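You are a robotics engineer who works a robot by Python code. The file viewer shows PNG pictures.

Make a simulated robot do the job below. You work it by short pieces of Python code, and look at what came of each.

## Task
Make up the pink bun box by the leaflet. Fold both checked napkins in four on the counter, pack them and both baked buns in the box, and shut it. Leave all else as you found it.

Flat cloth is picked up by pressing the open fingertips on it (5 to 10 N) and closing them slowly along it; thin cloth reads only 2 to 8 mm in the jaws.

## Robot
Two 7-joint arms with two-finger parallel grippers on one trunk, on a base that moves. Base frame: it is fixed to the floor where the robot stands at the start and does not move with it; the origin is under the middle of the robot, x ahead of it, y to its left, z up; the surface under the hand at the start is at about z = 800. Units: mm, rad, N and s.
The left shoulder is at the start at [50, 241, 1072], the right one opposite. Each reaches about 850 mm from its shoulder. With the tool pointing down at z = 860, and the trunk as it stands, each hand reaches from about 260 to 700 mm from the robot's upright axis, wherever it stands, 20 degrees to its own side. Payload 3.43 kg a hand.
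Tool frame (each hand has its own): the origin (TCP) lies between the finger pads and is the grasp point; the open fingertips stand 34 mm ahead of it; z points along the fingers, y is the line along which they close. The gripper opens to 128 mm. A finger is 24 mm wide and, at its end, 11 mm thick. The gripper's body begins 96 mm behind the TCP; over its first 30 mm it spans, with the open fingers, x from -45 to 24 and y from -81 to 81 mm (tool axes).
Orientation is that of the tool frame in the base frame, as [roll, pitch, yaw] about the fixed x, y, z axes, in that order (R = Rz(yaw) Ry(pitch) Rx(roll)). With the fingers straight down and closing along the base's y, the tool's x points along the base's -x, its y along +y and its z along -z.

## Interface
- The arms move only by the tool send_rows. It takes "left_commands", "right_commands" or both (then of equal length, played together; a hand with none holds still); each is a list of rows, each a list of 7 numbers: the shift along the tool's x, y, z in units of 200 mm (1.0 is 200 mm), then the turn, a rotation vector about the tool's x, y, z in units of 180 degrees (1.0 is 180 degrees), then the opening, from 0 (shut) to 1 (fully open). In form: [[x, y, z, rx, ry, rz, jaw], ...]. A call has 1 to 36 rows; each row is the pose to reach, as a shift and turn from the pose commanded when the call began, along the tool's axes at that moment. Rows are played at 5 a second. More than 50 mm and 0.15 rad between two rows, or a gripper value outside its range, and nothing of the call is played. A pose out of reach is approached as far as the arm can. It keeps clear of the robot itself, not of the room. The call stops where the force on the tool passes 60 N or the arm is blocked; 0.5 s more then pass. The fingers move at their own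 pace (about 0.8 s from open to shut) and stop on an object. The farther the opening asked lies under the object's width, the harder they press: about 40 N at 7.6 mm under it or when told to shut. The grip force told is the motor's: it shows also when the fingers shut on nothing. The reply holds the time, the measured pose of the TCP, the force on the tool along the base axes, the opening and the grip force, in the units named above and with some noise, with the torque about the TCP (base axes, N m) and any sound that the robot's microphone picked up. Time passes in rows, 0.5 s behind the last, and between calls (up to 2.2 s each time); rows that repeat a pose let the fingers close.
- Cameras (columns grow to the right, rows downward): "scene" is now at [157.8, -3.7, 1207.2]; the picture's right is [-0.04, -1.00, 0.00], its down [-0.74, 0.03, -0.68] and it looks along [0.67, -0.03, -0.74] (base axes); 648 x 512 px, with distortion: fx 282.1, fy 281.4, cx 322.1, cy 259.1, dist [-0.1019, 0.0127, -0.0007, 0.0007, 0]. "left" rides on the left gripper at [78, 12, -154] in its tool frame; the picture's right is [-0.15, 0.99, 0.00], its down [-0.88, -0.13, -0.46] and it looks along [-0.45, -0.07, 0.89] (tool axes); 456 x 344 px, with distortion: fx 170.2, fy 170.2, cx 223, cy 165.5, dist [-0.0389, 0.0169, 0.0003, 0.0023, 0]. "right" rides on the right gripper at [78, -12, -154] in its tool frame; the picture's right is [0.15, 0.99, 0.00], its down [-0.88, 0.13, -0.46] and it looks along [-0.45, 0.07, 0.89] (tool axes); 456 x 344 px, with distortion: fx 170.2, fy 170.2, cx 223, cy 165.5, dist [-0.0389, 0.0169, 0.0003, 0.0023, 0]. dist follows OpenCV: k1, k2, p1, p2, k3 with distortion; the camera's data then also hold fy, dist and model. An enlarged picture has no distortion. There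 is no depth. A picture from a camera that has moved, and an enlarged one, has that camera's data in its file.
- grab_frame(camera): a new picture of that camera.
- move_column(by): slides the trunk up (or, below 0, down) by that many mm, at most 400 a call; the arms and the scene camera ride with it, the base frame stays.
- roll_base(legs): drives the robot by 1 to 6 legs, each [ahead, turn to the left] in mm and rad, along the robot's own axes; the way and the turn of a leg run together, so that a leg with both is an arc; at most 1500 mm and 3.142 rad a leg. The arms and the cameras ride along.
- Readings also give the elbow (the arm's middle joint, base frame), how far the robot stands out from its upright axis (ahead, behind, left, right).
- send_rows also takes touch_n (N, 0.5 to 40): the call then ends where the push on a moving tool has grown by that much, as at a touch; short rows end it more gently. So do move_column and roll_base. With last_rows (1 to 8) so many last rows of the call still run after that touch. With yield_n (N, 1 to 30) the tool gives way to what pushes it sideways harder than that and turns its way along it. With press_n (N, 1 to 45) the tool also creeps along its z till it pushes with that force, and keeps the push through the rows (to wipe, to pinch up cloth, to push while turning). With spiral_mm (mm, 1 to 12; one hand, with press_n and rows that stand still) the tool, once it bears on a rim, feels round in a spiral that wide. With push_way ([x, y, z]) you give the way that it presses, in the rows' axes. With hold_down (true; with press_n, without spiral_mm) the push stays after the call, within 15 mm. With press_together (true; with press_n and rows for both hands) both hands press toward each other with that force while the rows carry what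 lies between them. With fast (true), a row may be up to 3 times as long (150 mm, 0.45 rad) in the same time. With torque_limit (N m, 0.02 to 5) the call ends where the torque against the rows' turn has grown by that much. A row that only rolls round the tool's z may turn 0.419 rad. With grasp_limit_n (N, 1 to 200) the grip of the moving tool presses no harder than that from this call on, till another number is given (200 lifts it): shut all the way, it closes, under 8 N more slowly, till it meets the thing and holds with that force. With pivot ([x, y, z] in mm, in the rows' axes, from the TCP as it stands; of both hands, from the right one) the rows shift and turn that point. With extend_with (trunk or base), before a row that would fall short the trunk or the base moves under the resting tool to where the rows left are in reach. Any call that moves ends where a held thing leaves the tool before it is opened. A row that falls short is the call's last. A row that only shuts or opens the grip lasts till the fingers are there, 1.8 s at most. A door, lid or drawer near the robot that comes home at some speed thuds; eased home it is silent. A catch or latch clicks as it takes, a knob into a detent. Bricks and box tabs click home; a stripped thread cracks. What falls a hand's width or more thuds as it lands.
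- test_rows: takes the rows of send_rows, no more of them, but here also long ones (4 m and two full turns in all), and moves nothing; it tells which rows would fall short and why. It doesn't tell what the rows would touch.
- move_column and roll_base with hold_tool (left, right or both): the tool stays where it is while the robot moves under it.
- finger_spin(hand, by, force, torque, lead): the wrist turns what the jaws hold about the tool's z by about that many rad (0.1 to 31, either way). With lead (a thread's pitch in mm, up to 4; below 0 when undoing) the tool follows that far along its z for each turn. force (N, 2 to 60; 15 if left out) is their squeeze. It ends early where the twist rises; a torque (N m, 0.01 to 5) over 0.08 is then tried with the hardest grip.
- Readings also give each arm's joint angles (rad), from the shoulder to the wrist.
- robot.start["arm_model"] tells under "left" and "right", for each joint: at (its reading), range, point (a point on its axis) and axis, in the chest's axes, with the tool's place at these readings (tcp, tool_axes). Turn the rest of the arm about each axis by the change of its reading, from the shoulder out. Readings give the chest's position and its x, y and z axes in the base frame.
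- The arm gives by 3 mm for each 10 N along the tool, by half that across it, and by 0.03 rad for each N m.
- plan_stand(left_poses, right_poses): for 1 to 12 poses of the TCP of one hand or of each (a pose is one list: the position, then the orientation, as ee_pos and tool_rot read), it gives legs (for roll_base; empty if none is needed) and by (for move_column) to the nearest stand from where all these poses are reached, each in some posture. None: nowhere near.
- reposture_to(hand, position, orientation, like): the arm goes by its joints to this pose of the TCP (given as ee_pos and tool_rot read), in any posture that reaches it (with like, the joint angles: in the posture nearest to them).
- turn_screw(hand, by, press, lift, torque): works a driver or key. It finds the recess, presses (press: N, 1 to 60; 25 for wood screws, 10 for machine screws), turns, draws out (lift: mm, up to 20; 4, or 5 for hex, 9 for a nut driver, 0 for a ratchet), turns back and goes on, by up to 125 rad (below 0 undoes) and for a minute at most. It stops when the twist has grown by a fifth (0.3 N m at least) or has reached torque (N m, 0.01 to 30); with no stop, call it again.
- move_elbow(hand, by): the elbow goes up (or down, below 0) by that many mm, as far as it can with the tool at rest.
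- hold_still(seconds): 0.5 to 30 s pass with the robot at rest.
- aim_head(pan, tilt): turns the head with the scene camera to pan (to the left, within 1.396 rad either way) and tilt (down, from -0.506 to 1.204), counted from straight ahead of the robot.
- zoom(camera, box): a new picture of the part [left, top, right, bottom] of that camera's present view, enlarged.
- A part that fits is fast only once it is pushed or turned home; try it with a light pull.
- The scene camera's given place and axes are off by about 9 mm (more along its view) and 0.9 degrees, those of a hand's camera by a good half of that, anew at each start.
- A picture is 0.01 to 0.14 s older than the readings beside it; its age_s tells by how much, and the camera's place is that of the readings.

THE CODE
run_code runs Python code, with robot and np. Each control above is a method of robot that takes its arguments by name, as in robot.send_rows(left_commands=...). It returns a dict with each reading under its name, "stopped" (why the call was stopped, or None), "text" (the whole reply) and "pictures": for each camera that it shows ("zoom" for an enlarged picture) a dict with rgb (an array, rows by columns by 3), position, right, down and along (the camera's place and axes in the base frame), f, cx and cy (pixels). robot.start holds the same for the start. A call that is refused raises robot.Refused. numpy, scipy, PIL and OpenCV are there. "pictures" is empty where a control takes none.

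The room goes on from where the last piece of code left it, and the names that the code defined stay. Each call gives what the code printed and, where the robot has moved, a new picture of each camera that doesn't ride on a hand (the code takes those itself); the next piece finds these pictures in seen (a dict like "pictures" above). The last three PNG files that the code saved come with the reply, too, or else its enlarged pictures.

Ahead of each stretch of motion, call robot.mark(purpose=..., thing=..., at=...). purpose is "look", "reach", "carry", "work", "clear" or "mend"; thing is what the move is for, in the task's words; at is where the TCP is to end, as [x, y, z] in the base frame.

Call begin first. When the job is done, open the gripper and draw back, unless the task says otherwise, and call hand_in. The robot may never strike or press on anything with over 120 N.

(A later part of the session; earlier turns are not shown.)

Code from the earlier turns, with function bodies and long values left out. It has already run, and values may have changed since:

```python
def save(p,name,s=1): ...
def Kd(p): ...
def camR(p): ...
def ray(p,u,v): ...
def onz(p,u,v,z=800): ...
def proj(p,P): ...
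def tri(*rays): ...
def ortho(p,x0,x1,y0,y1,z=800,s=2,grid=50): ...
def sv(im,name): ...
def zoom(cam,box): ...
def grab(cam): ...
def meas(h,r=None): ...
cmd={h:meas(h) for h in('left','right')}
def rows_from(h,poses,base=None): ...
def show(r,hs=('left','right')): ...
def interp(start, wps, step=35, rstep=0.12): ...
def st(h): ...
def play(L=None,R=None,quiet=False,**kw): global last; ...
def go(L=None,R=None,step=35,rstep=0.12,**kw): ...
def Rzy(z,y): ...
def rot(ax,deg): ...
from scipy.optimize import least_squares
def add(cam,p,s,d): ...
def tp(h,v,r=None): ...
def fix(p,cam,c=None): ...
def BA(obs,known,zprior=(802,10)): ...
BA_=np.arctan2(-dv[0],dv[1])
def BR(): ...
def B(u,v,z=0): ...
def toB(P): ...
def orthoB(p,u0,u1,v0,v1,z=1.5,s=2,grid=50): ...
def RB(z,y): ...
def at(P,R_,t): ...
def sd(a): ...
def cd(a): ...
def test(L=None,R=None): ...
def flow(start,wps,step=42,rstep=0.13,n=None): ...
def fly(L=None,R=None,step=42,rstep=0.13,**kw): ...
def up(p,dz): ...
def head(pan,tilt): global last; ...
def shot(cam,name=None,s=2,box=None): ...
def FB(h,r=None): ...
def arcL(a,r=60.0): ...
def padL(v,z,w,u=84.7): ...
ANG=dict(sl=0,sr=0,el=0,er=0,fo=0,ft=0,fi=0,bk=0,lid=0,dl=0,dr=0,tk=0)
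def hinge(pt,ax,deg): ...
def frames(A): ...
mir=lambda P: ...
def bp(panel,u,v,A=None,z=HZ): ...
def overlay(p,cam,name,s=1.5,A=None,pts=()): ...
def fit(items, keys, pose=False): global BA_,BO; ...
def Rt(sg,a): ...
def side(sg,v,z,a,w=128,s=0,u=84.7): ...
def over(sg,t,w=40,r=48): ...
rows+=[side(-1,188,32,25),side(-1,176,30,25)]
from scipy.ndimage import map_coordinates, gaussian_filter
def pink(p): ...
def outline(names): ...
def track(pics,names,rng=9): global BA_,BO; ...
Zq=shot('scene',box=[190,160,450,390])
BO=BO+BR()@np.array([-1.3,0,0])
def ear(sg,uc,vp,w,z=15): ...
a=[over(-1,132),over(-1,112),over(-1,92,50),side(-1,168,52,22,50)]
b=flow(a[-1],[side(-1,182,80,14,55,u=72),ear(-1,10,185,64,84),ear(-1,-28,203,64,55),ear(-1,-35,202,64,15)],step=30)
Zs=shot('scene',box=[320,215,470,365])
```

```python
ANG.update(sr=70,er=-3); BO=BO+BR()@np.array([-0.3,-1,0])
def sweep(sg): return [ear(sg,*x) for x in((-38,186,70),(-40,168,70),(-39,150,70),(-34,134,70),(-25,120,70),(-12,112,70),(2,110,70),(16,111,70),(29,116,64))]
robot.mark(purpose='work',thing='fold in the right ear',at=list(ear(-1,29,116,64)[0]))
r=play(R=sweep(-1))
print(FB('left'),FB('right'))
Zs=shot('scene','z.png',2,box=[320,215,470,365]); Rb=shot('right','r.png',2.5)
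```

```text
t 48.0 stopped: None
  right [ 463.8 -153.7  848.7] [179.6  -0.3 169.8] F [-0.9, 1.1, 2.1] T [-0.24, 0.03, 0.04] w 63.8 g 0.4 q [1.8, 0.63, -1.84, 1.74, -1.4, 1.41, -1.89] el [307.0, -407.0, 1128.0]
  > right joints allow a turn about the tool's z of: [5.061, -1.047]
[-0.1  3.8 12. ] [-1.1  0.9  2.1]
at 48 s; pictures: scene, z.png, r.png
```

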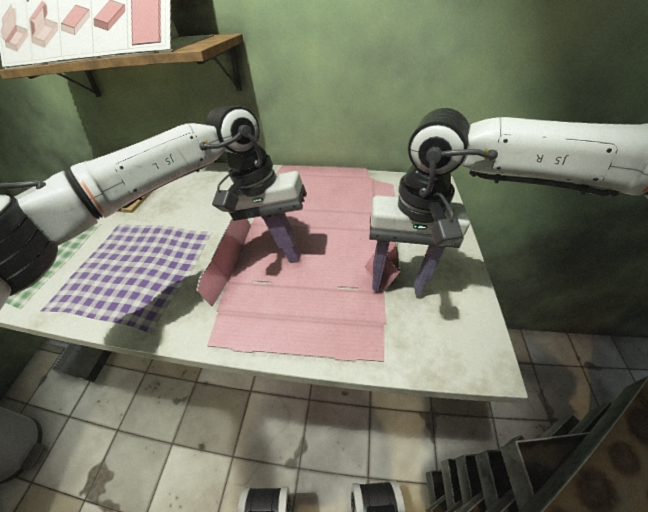

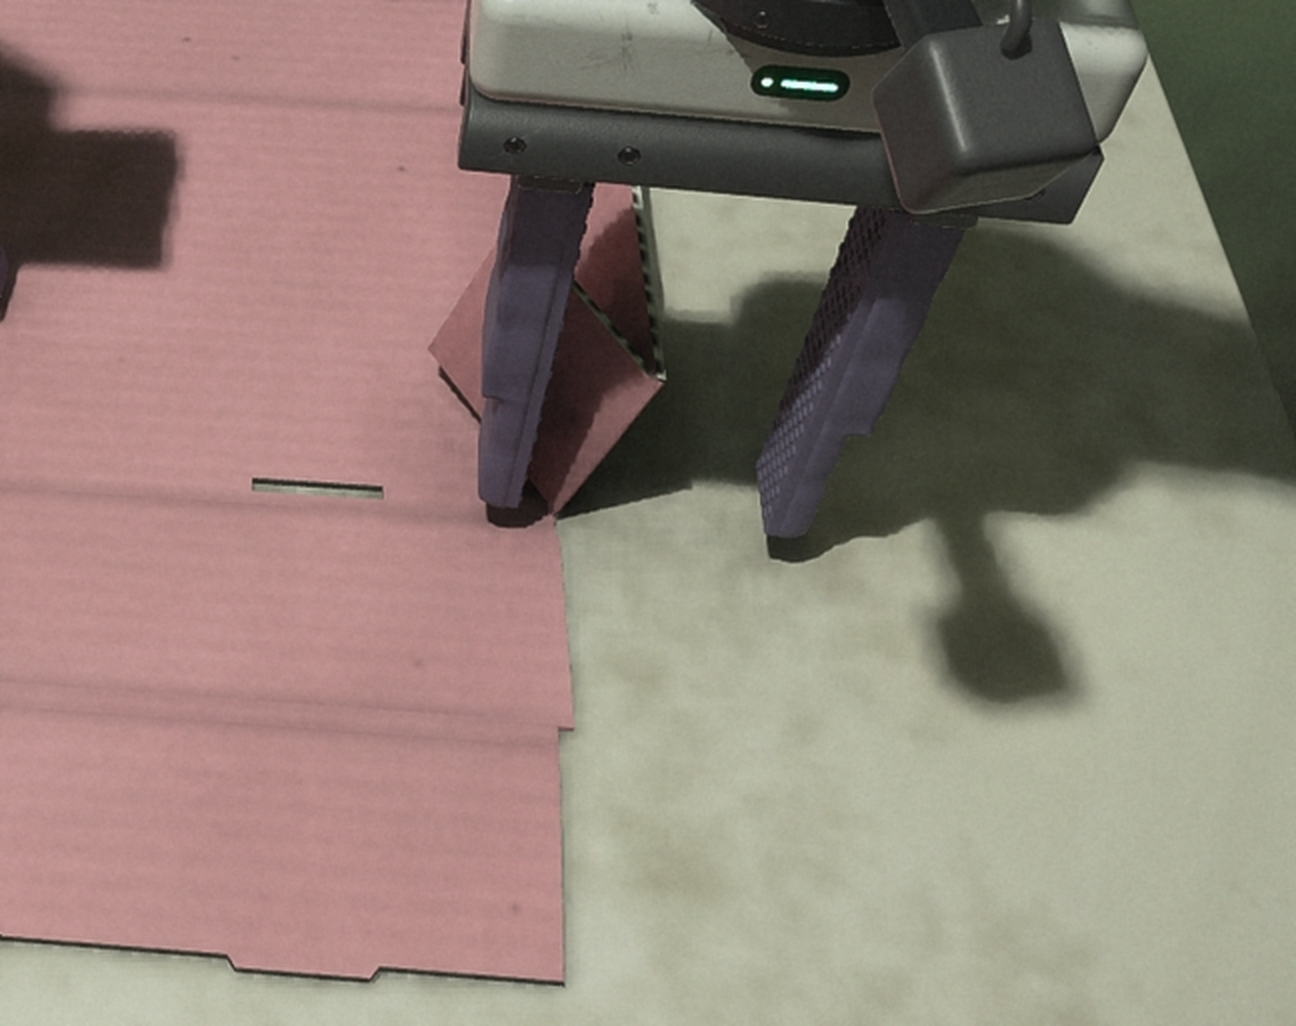

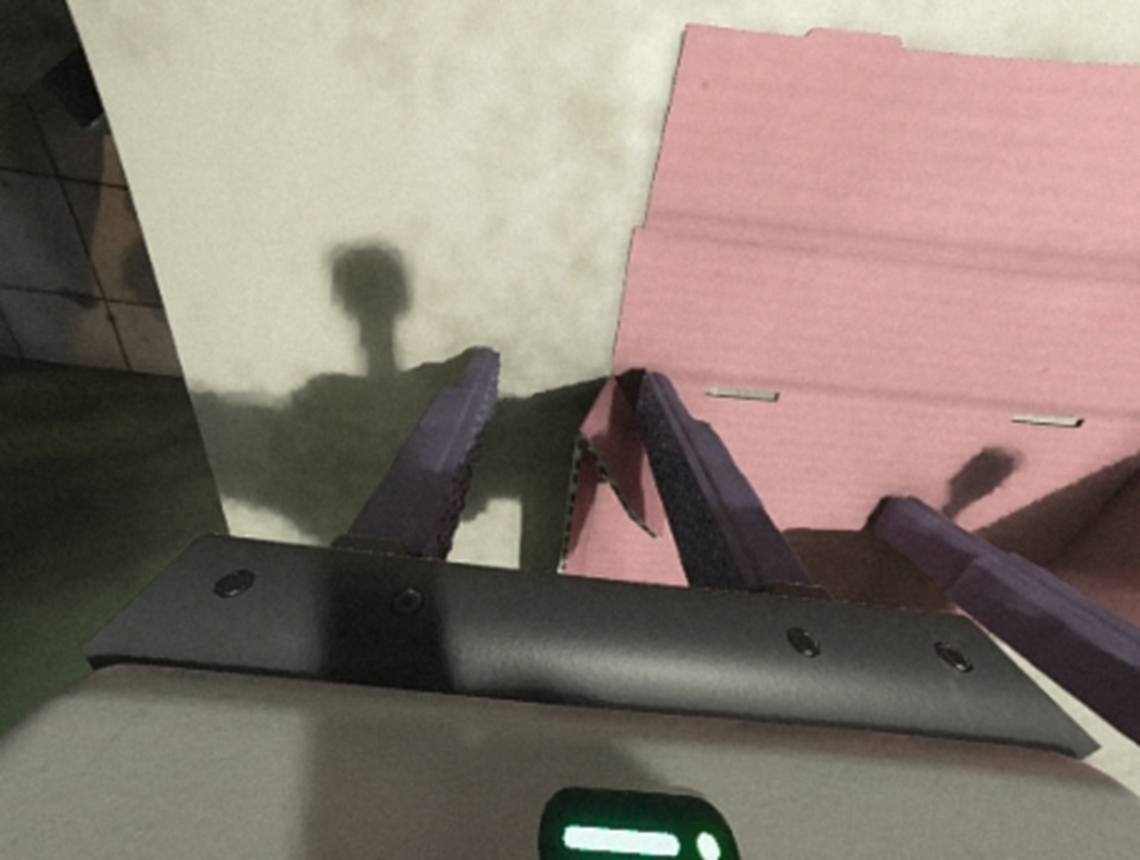

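```python
Zq=shot('scene','z0.png',2,box=[180,155,440,385])
fit([(Zs,'scene',2,'base',6.7,-63,252,478),(Zs,'scene',2,'base',6.7,-99.5,383,486),(Zs,'scene',2,'fi',-132.7,-141,565,982),(Rb,'right',2.5,'base',6.7,99.5,1079,427),(Rb,'right',2.5,'base',6.7,63,1010,422),(Rb,'right',2.5,'fi',-132.7,-141,686,24)],[],pose=True)
ANG.update(sr=80,er=130)
fit([(Zs,'scene',2,'sr',.5,-209.3,660,374),(Zs,'scene',2,'er',-58.3,-150,430,347),(Rb,'right',2.5,'er',-58.3,-197.7,654,538)],['sr','er'])
overlay(Zq,'scene','z0.png',2)
print(toB(tp('right',[0,32,34])),toB(tp('left',[0,0,34])))
```

```text
shift [21.2 16. ] turn 2.4482804399183173 BO [483.1  12.4 800. ] -7.569761875929197
{} res mm [ 1.3 -0.3  0.7 -0.2  0.5 -0.9  0.5  0.7  0.9  0.1  0.3 -0.6]
{'sr': 73.0, 'er': 143.0} res mm [0.9 0.9 2.4 0.6 1.7 0.3]
[   4.  -135.    14.9] [68.5 28.2  4.7]
at 48 s; pictures: z0.png
```

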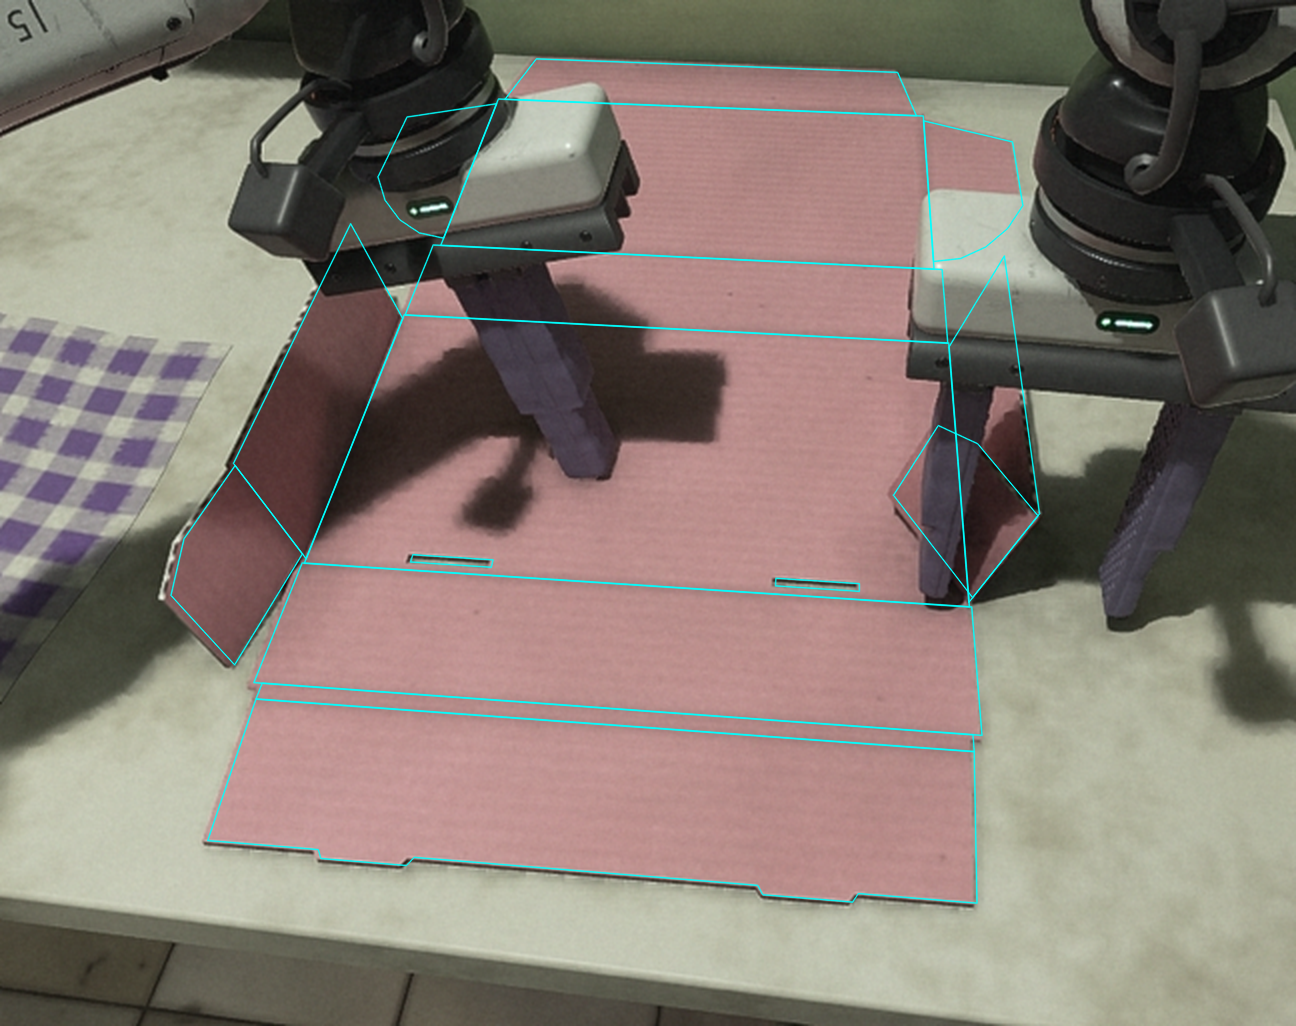

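```python
robot.mark(purpose='work',thing='hold the box base down',at=list(cmd['left'][0]))
p,R_=cmd['left']; r=play(L=[(p,R_,0)]*3,press_n=28,hold_down=True)
robot.mark(purpose='work',thing='crease the right ear',at=list(ear(-1,38,136,14)[0]))
r=play(R=[ear(-1,12,126,64),ear(-1,24,117,64),ear(-1,36,113,64),ear(-1,38,122,44),ear(-1,38,130,28),ear(-1,38,136,14)],grasp_limit_n=10)
Zs=shot('scene','z.png',2,box=[320,215,470,365]); Rb=shot('right','r.png',2.5,[150,110,310,250])
```

```text
[resync left err 2.3 mm 0.009 rad]
t 48.9 stopped: None
  left [556.   40.2 836.5] [-164.6    0.5  170.3] F [-1.9, 10.1, 26.5] T [0.14, -0.19, -0.03] w 0.0 g 30.5 q [1.49, 0.29, -1.47, 1.14, -1.46, 1.44, -2.48] el [352.0, 312.0, 1052.0]
  > left joints allow a turn about the tool's z of: [0.524, -5.585]
t 53.4 stopped: None
  right [ 501.  -133.9  849.4] [179.6   0.  172. ] F [0.6, -1.4, -1.3] T [0.16, 0.02, -0.08] w 12.5 g 1.0 q [1.78, 0.51, -1.83, 1.55, -1.38, 1.41, -2.0] el [325.0, -375.0, 1127.0]
  > right joints allow a turn about the tool's z of: [5.236, -0.873]
at 53 s; pictures: scene, z.png, r.png
```

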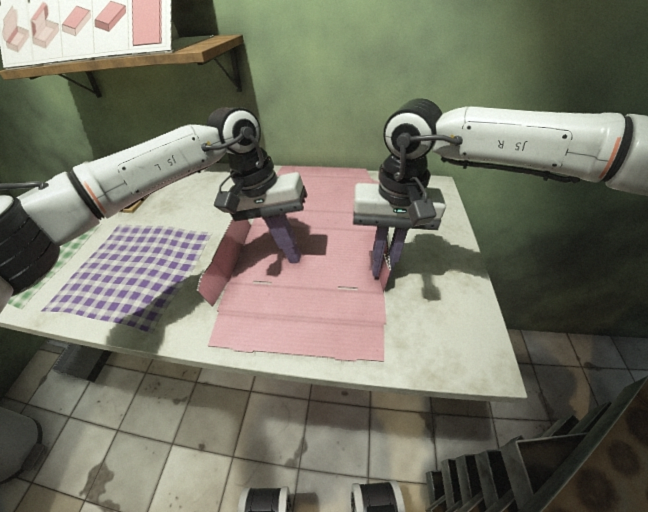

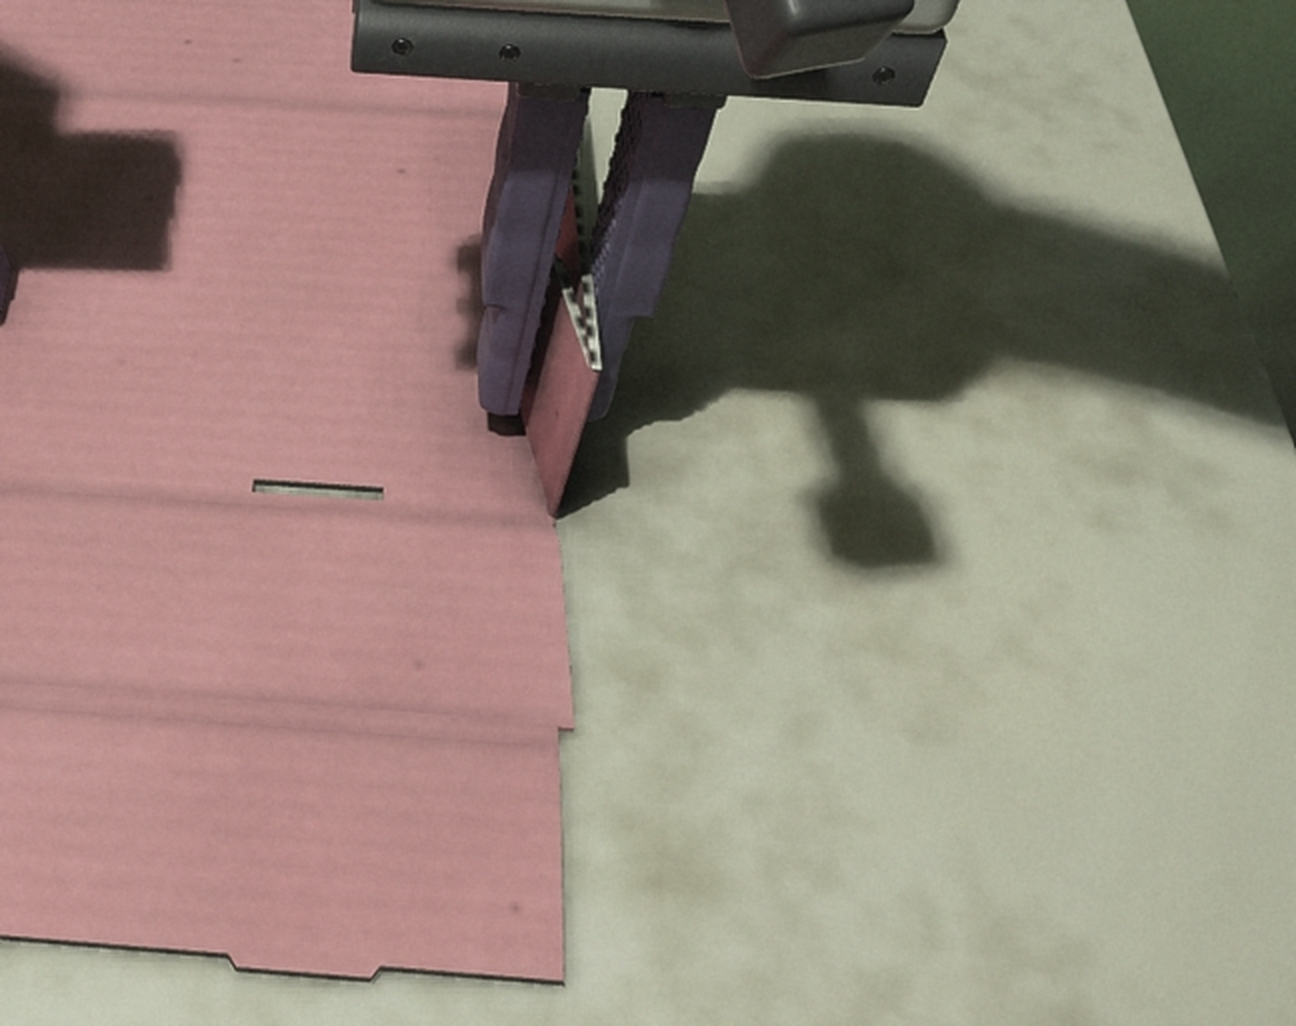

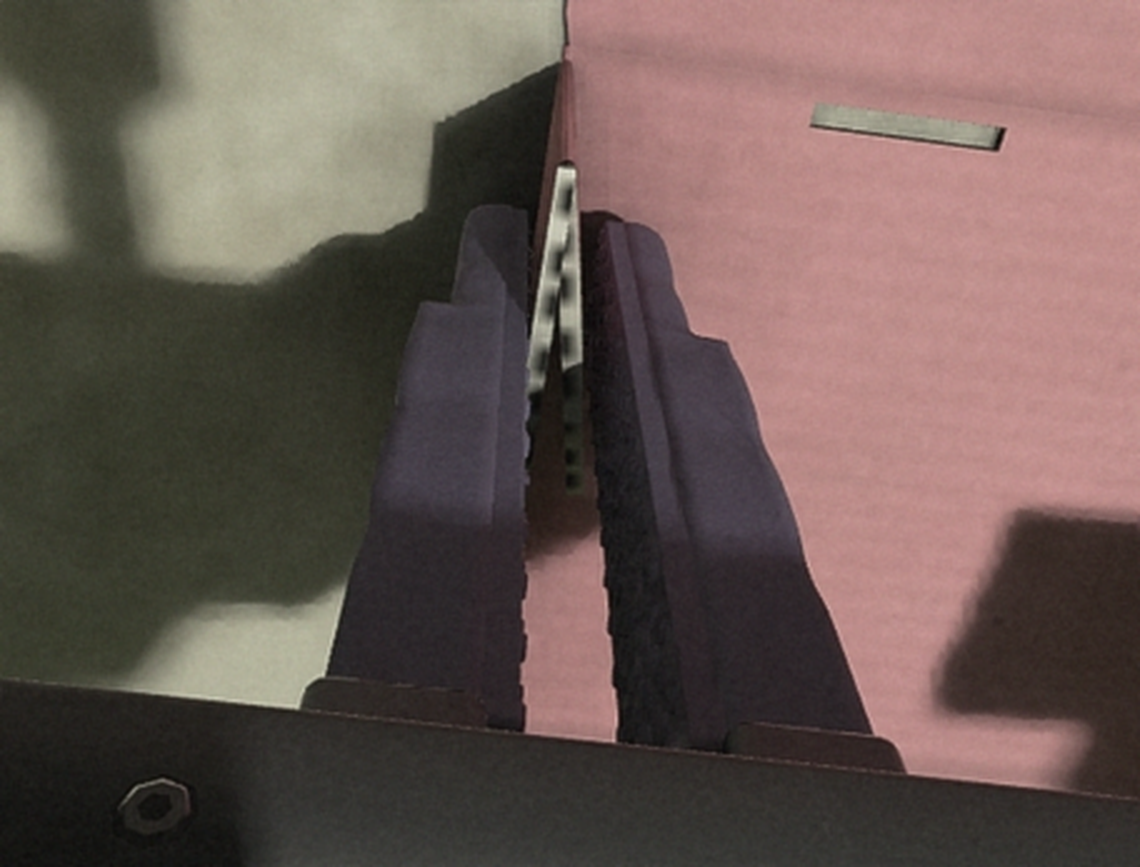

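```python
def holdR(z,uc=148,w=100,v=-50,a=30):
    R_=RB([0,sd(a),-cd(a)],[1,0,0]); return (at(B(uc,v,z),R_,[-12,0,34]),R_,w)
def Rf(a): return RB([sd(a),0,-cd(a)],[-1,0,0])
def rear(u,z,a,w=128,s=0,v=30): return (at(B(u,v,z),Rf(a),[0,w/2,34-s]),Rf(a),w)
print(holdR(2)[0],toB(holdR(2)[0]+holdR(2)[1]@[12,0,34]))
test(R=[ear(-1,38,85,128,85),holdR(80),holdR(2)])
test(L=[side(1,100,90,0),ear(1,-35,205,70,85),ear(1,-35,205,70),ear(1,38,136,14),ear(1,38,85,128,90),rear(-137,30,2),rear(-137,1,2),rear(-100,45,25),rear(-5,100,0,0),rear(-60,30,25,0),rear(-5,10,0,10)])
```

```text
[622.4 -63.2 837.4] [148.  -29.2  14. ]
every row is in reach
every row is in reach
at 53 s; pictures: scene
```

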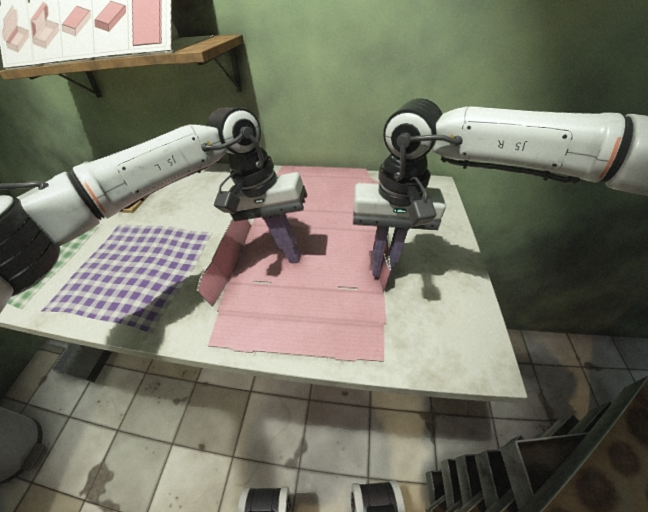

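```python
def sync(h): cmd[h]=meas(h)
def pressed(h,F): p,R_=meas(h); cmd[h]=(p+R_[:,2]*0.27*F,R_)
pressed('left',28)
robot.mark(purpose='clear',thing='right ear',at=list(ear(-1,38,83,128,88)[0]))
r=play(R=[ear(-1,38,118,55),ear(-1,38,98,96),ear(-1,40,83,128),ear(-1,46,83,128,22),ear(-1,52,83,128,50),ear(-1,58,83,128,85)],grasp_limit_n=200)
Zs=shot('scene','z.png',2,box=[320,215,470,365])
robot.mark(purpose='reach',thing='left ear of the box',at=list(ear(1,-35,208,70,30)[0]))
h0=holdR(95,120,110,-85,12)
r=fly(L=[side(1,50,45,14,0,u=66),side(1,130,92,8,30,u=45),ear(1,-10,195,70,92),ear(1,-35,208,70,60),ear(1,-35,208,70,30)],R=[h0,holdR(60,145,100,-58,27),holdR(16)])
for h in('left','right'): print(h,BR().T@(meas(h)[0]-cmd[h][0])); sync(h)
Zq=shot('scene',box=[180,155,440,385]); overlay(Zq,'scene','z0.png',2,dict(sr=72,er=88))
```

```text
t 56.4 stopped: None
  right [ 521.4 -141.5  917.6] [179.9   0.2 172.2] F [-0.1, 0.4, 0.9] T [-0.1, -0.01, -0.08] w 128.0 g 0.0 q [1.86, 0.48, -1.77, 1.42, -1.31, 1.55, -2.09] el [323.0, -367.0, 1152.0]
  > right joints allow a turn about the tool's z of: [5.411, -0.873]
  [resync left err 6.5 mm 0.013 rad]
t 60.9 stopped: None
  left [479.8 257.3 857.6] [-179.4   -0.4  172.3] F [-0.9, -0.1, 0.6] T [-0.03, -0.25, 0.13] w 71.1 g 0.1 q [1.58, 0.87, -1.52, 1.7, -1.55, 1.62, -2.45] el [264.0, 466.0, 1078.0]
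  right [621.8 -62.4 851.8] [-179.8  -30.2   82.3] F [1.6, -1.1, 0.7] T [0.04, 0.13, -0.05] w 100.1 g 0.1 q [1.6, 0.35, -1.72, 0.95, -1.04, 1.15, -0.96] el [348.0, -330.0, 1082.0]
  > left joints allow a turn about the tool's z of: [0.524, -5.411]
  > right joints allow a turn about the tool's z of: [4.189, -2.094]
left [0. 0. 0.]
right [-0.7  0.7  0.4]
at 61 s; pictures: scene, z.png, z0.png
```

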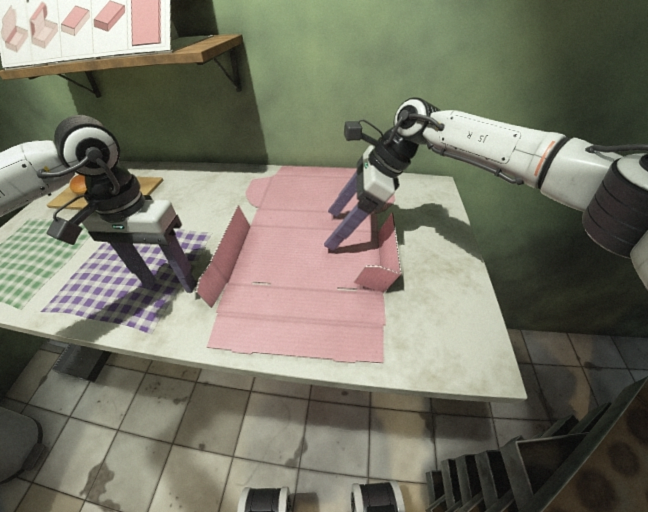

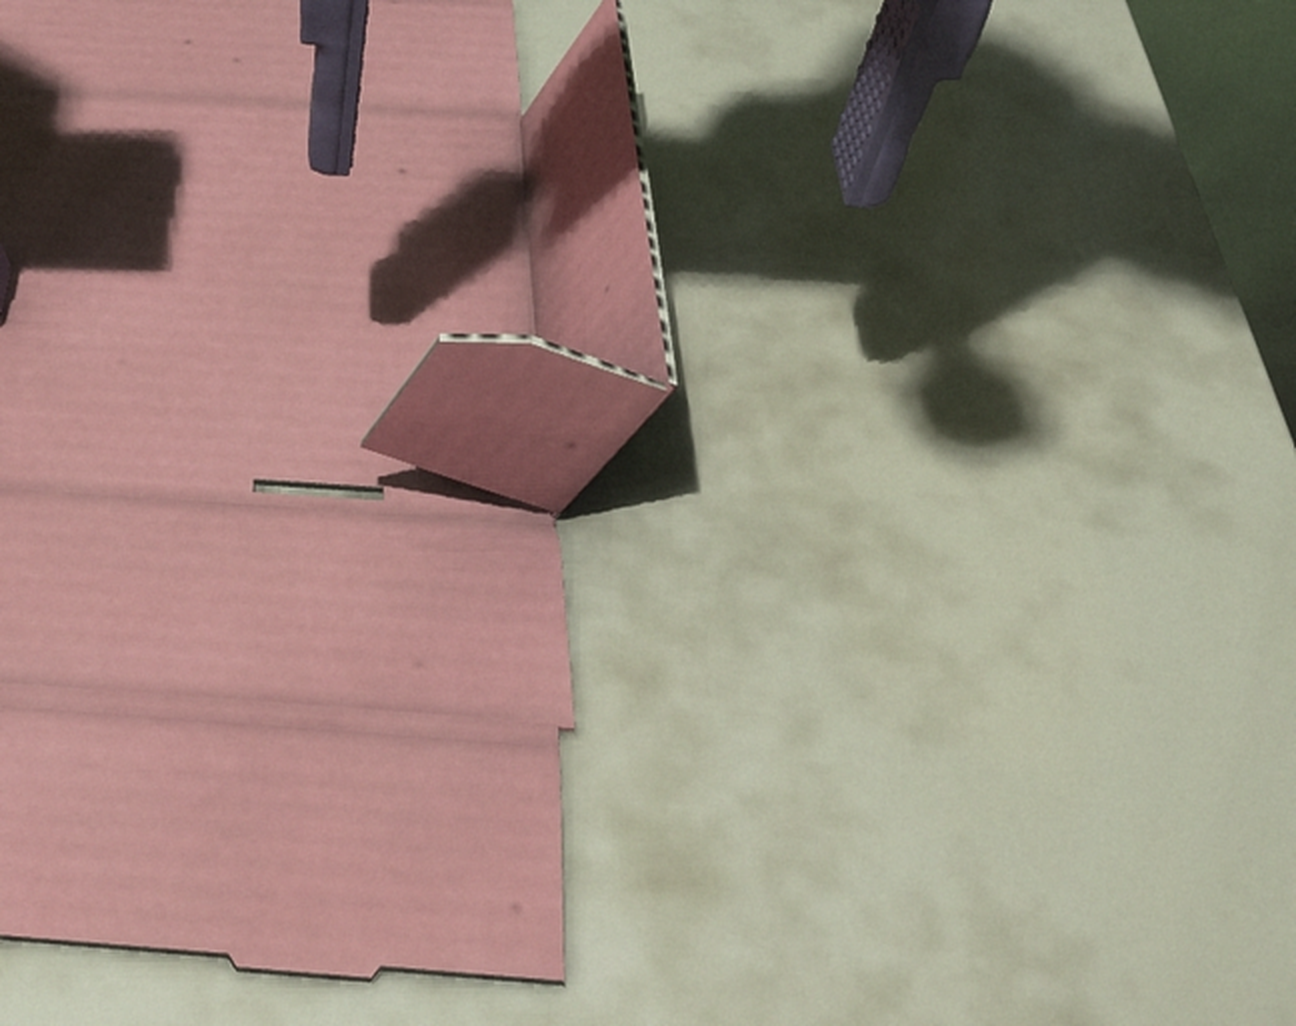

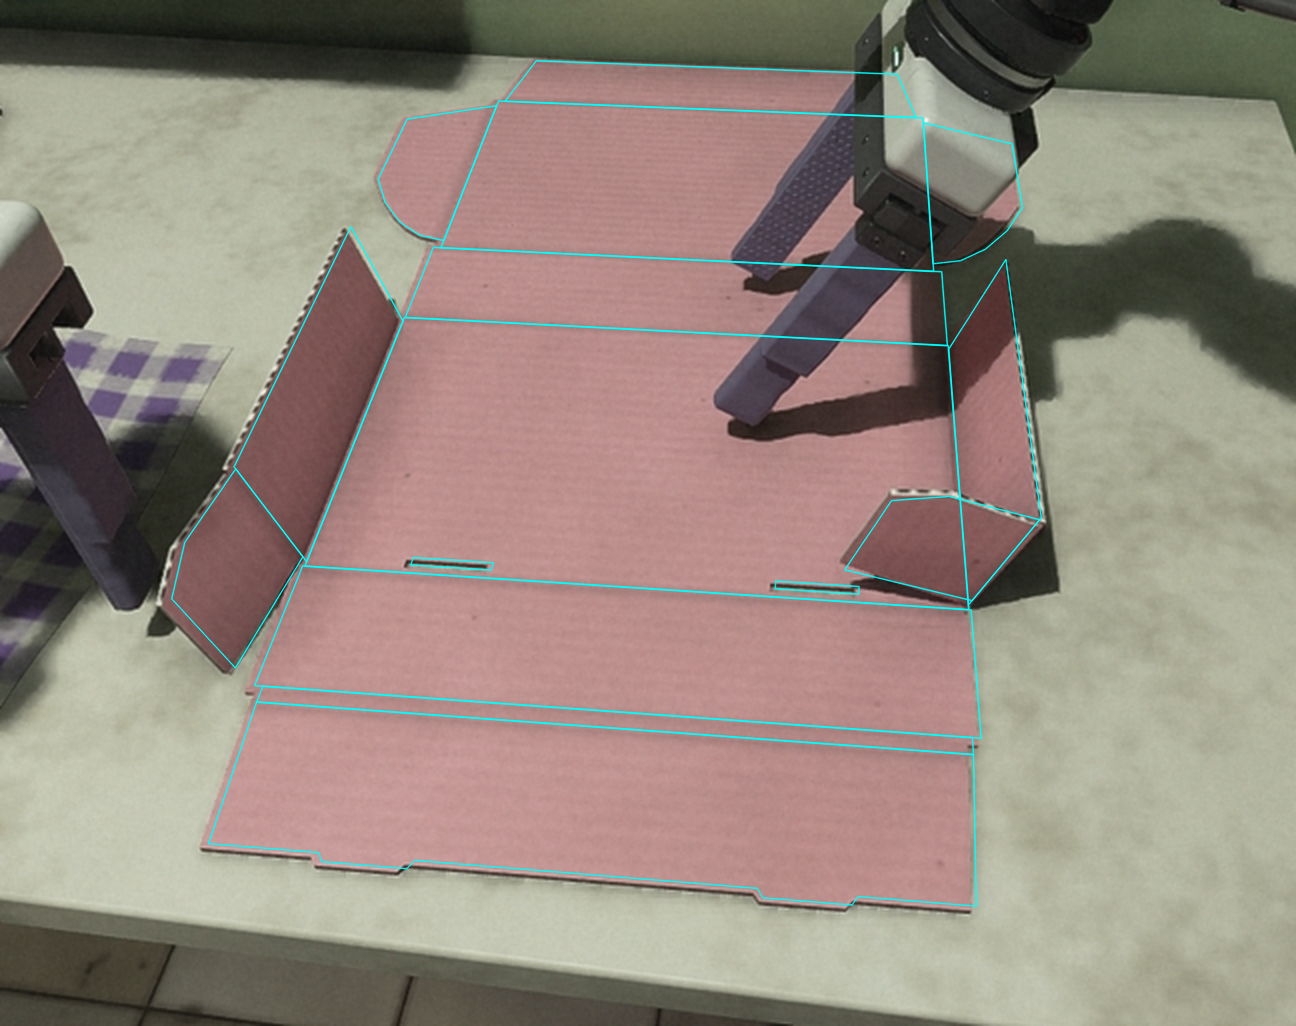

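```python
def pressed(h,F,way=None): p,R_=meas(h); cmd[h]=(p+(R_[:,2] if way is None else np.array(way,float))*0.5*F,R_)
def way(h,d): return [float(x) for x in cmd[h][1].T@np.array(d,float)]
BO=BO+BR()@np.array([-1,0.8,0]); ANG.update(sr=72,er=90)
robot.mark(purpose='work',thing='hold the box base down',at=list(holdR(2)[0]))
r=play(R=[holdR(9),holdR(4),holdR(3),holdR(3),holdR(3)],press_n=28,hold_down=True,push_way=way('right',[0,0,-1]))
print(toB(tp('right',[-12,55,34])),toB(tp('right',[-12,-55,34])))
def ear2(uc,vb,a,w,z=16,sg=1):
    R_=Rt(sg,a); return (at(B(uc,sg*vb,z),R_,[0,-sg*(w/2+11),34]),R_,w)
robot.mark(purpose='work',thing='fold in the left ear',at=list(ear2(29,105,0,66)[0]))
r=play(L=[ear2(*x) for x in((-40,197,6,30,29),(-46,194,13,0,29),(-51,188,19,0,25),(-55,176,25,0,18),(-56,159,25,0,17),(-55,142,25,0,17),(-50,126,22,0,17),(-42,115,15,10,17),(-33,108,8,40,17),(-26,105,2,70),(-20,102,0,70),(-10,99,0,70),(4,99,0,70),(17,100,0,70),(29,104,0,66))])
print(FB('left'),FB('right'))
Zq=shot('scene',box=[180,155,440,385]); overlay(Zq,'scene','z0.png',2,dict(sl=78,el=145)); Lb=shot('left','l.png',2.5)
```

```text
[resync right err 1.3 mm 0.018 rad]
t 62.1 stopped: None
  right [622.3 -63.1 837.9] [179.9 -31.   82.3] F [-0.2, -4.3, 28.5] T [-0.34, 0.72, 0.3] w 99.9 g 0.1 q [1.57, 0.35, -1.71, 0.94, -1.04, 1.12, -0.98] el [348.0, -330.0, 1072.0]
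  > right joints allow a turn about the tool's z of: [4.363, -2.094]
[204.  -50.3   2.7] [ 94.  -49.9   2.5]
t 66.2 stopped: None
  left [530.2 156.7 849.9] [179.7   0.1 172.2] F [-2.3, -0.1, -0.4] T [-0.24, -0.28, 0.17] w 66.0 g 0.2 q [1.59, 0.52, -1.57, 1.42, -1.56, 1.59, -2.38] el [329.0, 378.1, 1081.0]
  > left joints allow a turn about the tool's z of: [0.524, -5.411]
[-2.3 -0.4 -0.4] [ 0.8 -3.7 27.2]
at 66 s; pictures: scene, z0.png, l.png
```

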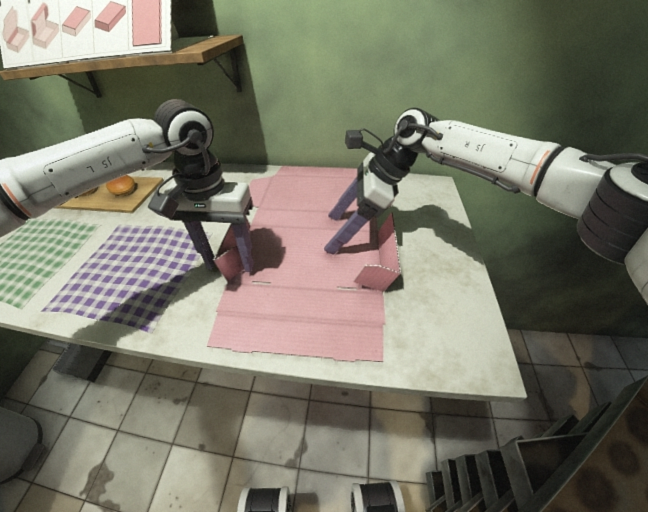

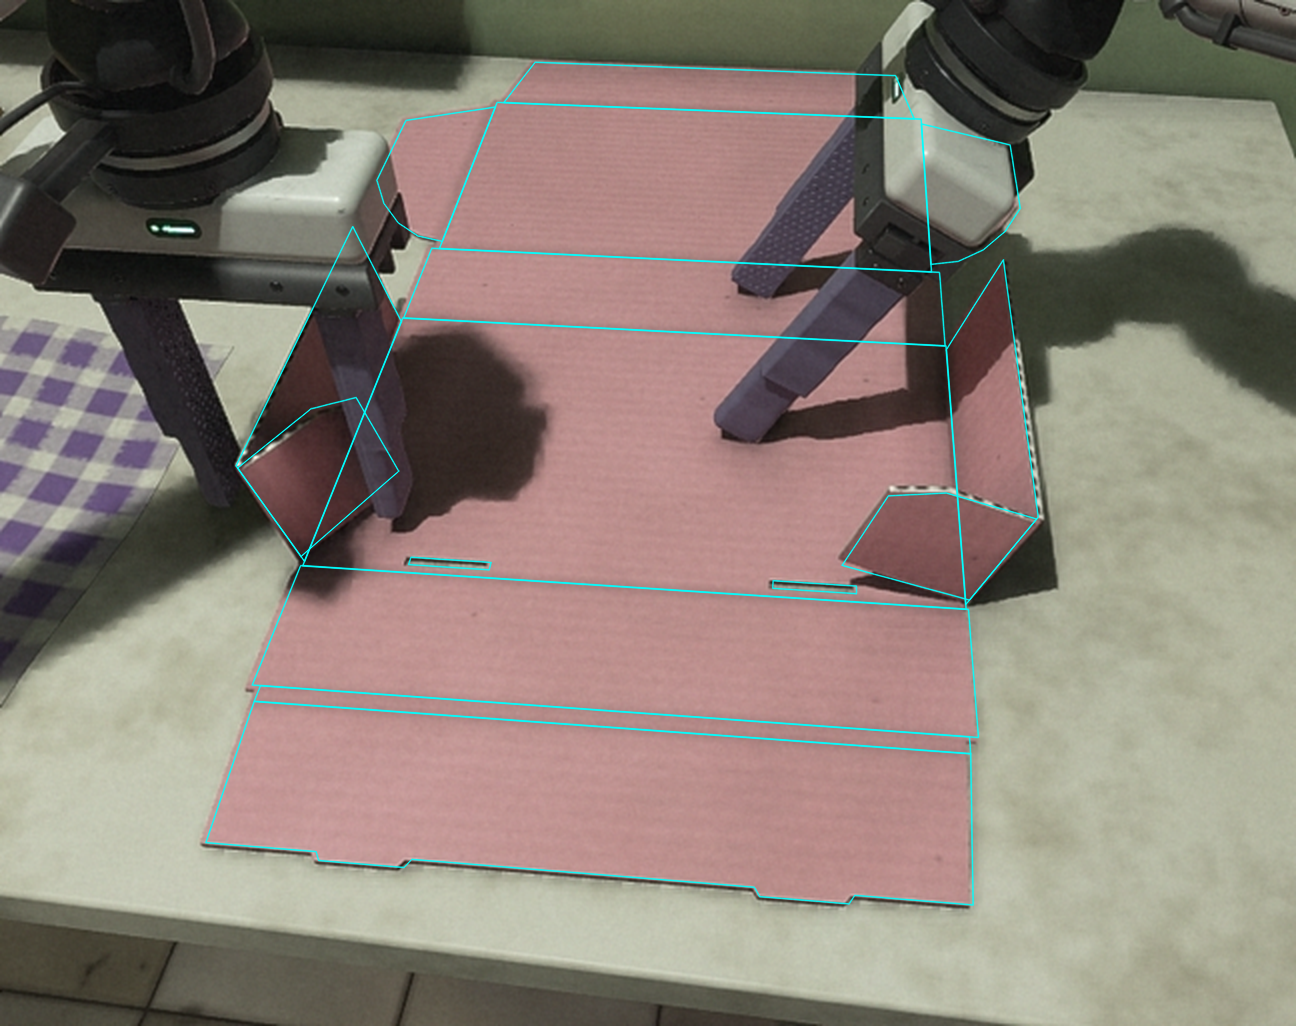

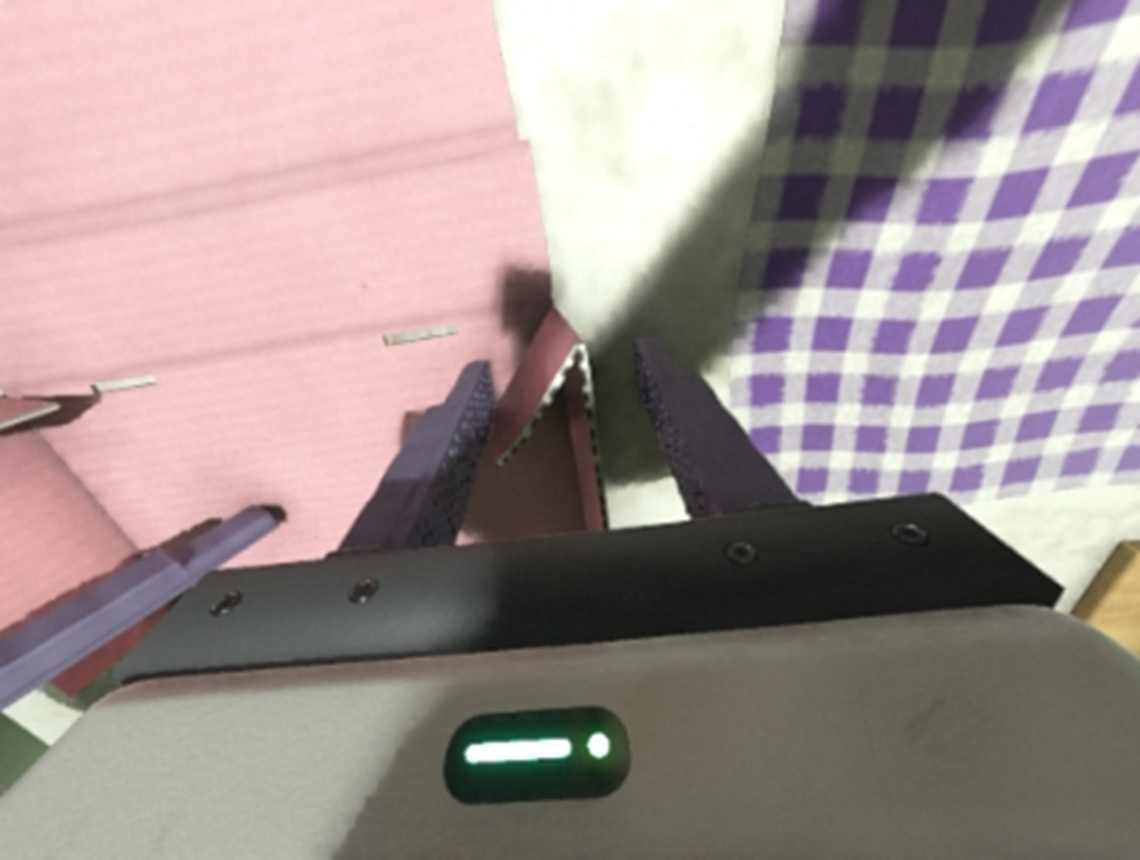

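```python
robot.mark(purpose='work',thing='crease the left ear',at=list(ear(1,38,136,13)[0]))
r=play(L=[ear(1,37,116,56),ear(1,38,124,36),ear(1,38,133,18),ear(1,38,136,12.5)])
robot.mark(purpose='reach',thing='front wall of the box',at=list(rear(-138,8,2)[0]))
a=[ear(1,38,118,55),ear(1,38,98,96),ear(1,40,83,128),ear(1,46,83,128,22),ear(1,50,83,128,52),ear(1,48,83,128,88)]
mid=(B(-5,115,136),rot([0,0,1],28)@Rt(1,0),128)
b=flow(a[-1],[mid,rear(-135,75,2,v=45),rear(-139,30,2),rear(-138,9,2)])
r=play(L=a+b)
print(toB(tp('left',[0,64,34])),FB('left'),FB('right'))
Zq=shot('scene',box=[180,155,440,385]); overlay(Zq,'scene','z0.png',2,dict(sl=75,el=90)); Lb=shot('left'); overlay(Lb,'left','l.png',2.5,dict(sl=75,el=90))
```

```text
t 68.1 stopped: None
  left [538.6 150.3 848.4] [179.6   0.2 172.3] F [-0.8, 4.0, -2.1] T [-0.34, -0.25, 0.1] w 12.1 g 2.4 q [1.59, 0.48, -1.57, 1.37, -1.56, 1.58, -2.4] el [334.0, 368.0, 1080.0]
  > left joints allow a turn about the tool's z of: [0.524, -5.411]
t 73.7 stopped: None
  left [410.8  53.2 844.4] [-177.9    0.3  -97.8] F [-2.4, 1.0, 1.4] T [-0.24, -0.46, 0.0] w 127.8 g 0.2 q [1.66, 0.41, -1.66, 1.84, -1.54, 1.5, -0.28] el [341.0, 346.0, 1099.0]
  > left joints allow a turn about the tool's z of: [2.618, -3.316]
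[-138.8   30.5    8.1] [-2.5  0.7  1.4] [ 0.6 -3.7 27.3]
at 74 s; pictures: scene, z0.png, l.png
```

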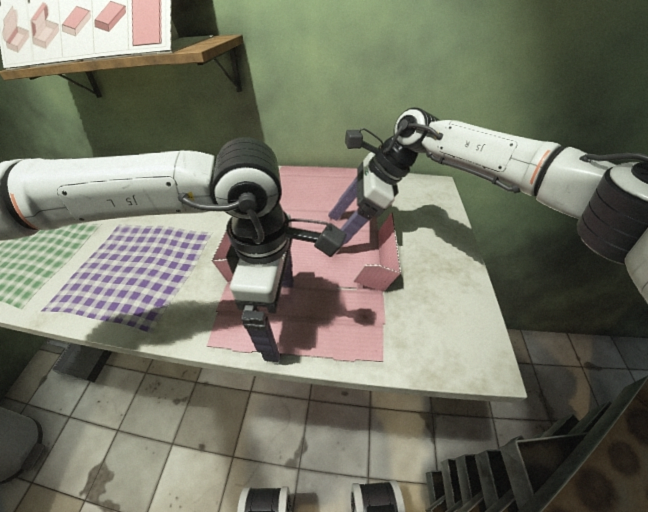

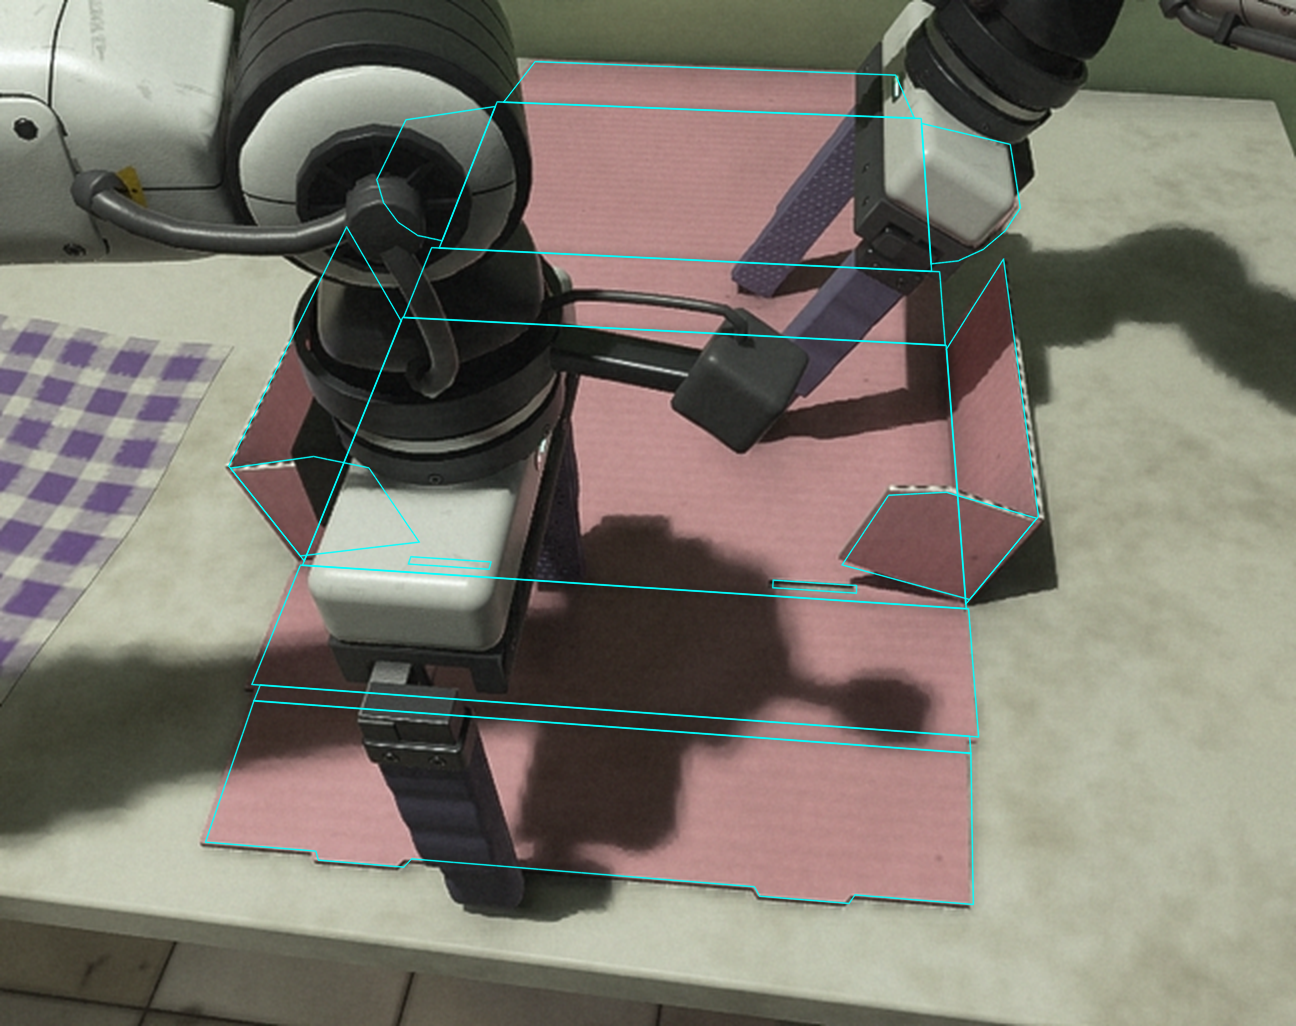

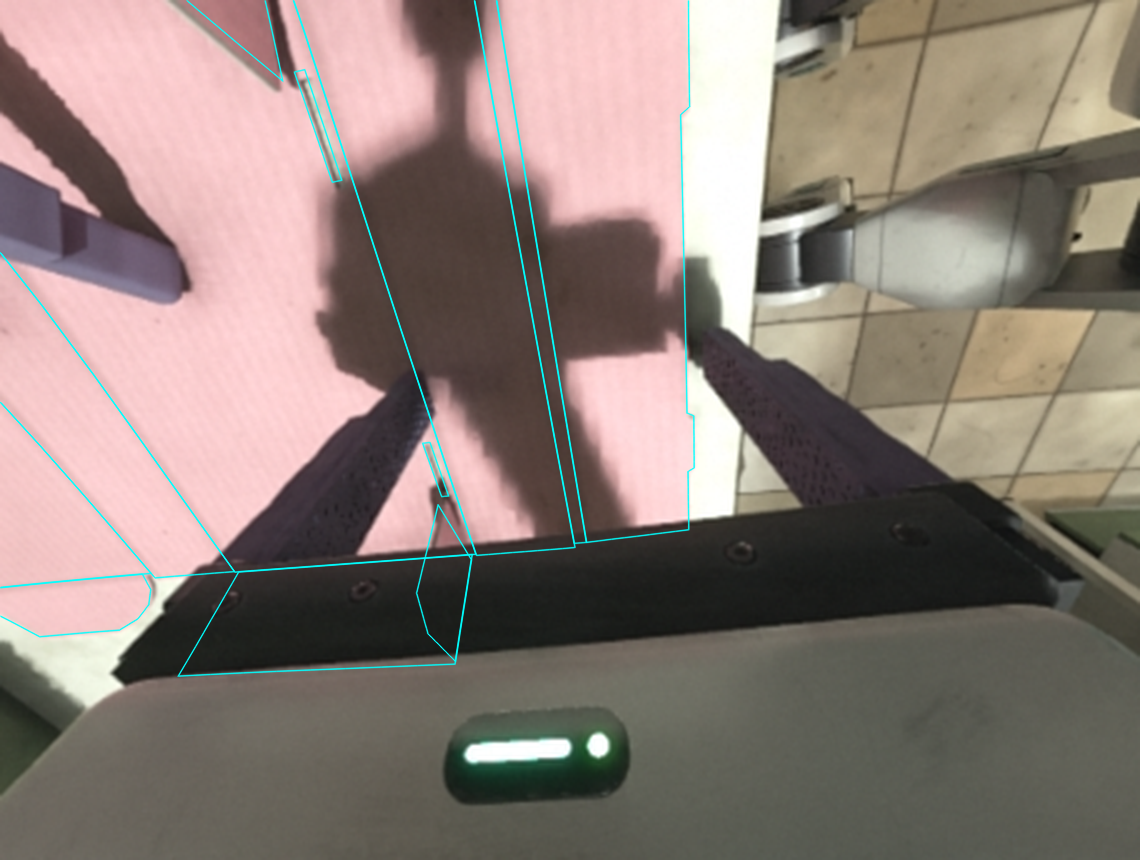

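```python
ANG.update(sl=75,el=90)
r=play(L=[rear(-136.5,z,1.8) for z in(5,2.5,1,0,-1,-2,-3,-4)],touch_n=5)
z0=toB(tp('left',[0,64,34]))[2]; print(toB(tp('left',[0,64,34])),FB('left'))
robot.mark(purpose='work',thing='fold up the front wall',at=list(rear(-123,29,1.8)[0]))
r=play(L=[rear(u,z0+0.1,1.8) for u in(-134,-131.5,-130)])
print(toB(tp('left',[0,64,34])),FB('left'))
```

```text
[resync left err 4.1 mm 0.008 rad]
t 75.7 stopped: stopped in row 7 (left hand): the force on the tool changed by as much as was asked; the commanded pose now lies on the row's line, as far along as the tool got
  left [412.7  52.5 836. ] [-178.6    0.1  -97.8] F [-1.9, 0.6, 0.6] T [-0.21, -0.25, 0.03] w 128.0 g 0.5 q [1.64, 0.4, -1.66, 1.82, -1.54, 1.48, -0.29] el [342.0, 345.0, 1094.0]
  > left joints allow a turn about the tool's z of: [2.618, -3.316]
  > stopped in row 7 (left hand): the force on the tool changed by as much as was asked; the commanded pose now lies on the row's line, as far along as the tool got
[-137.2   30.     0.4] [-2.   0.3  0.6]
t 76.4 stopped: None
  left [416.9  52.9 836.3] [-178.4    0.2  -97.4] F [-8.5, 0.1, 0.3] T [0.03, 0.02, 0.05] w 128.0 g 0.3 q [1.64, 0.4, -1.67, 1.81, -1.54, 1.48, -0.3] el [342.0, 344.0, 1094.0]
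  > left joints allow a turn about the tool's z of: [2.618, -3.316]
[-133.    30.6    0.5] [-8.4 -1.   0.3]
at 76 s; pictures: scene
```

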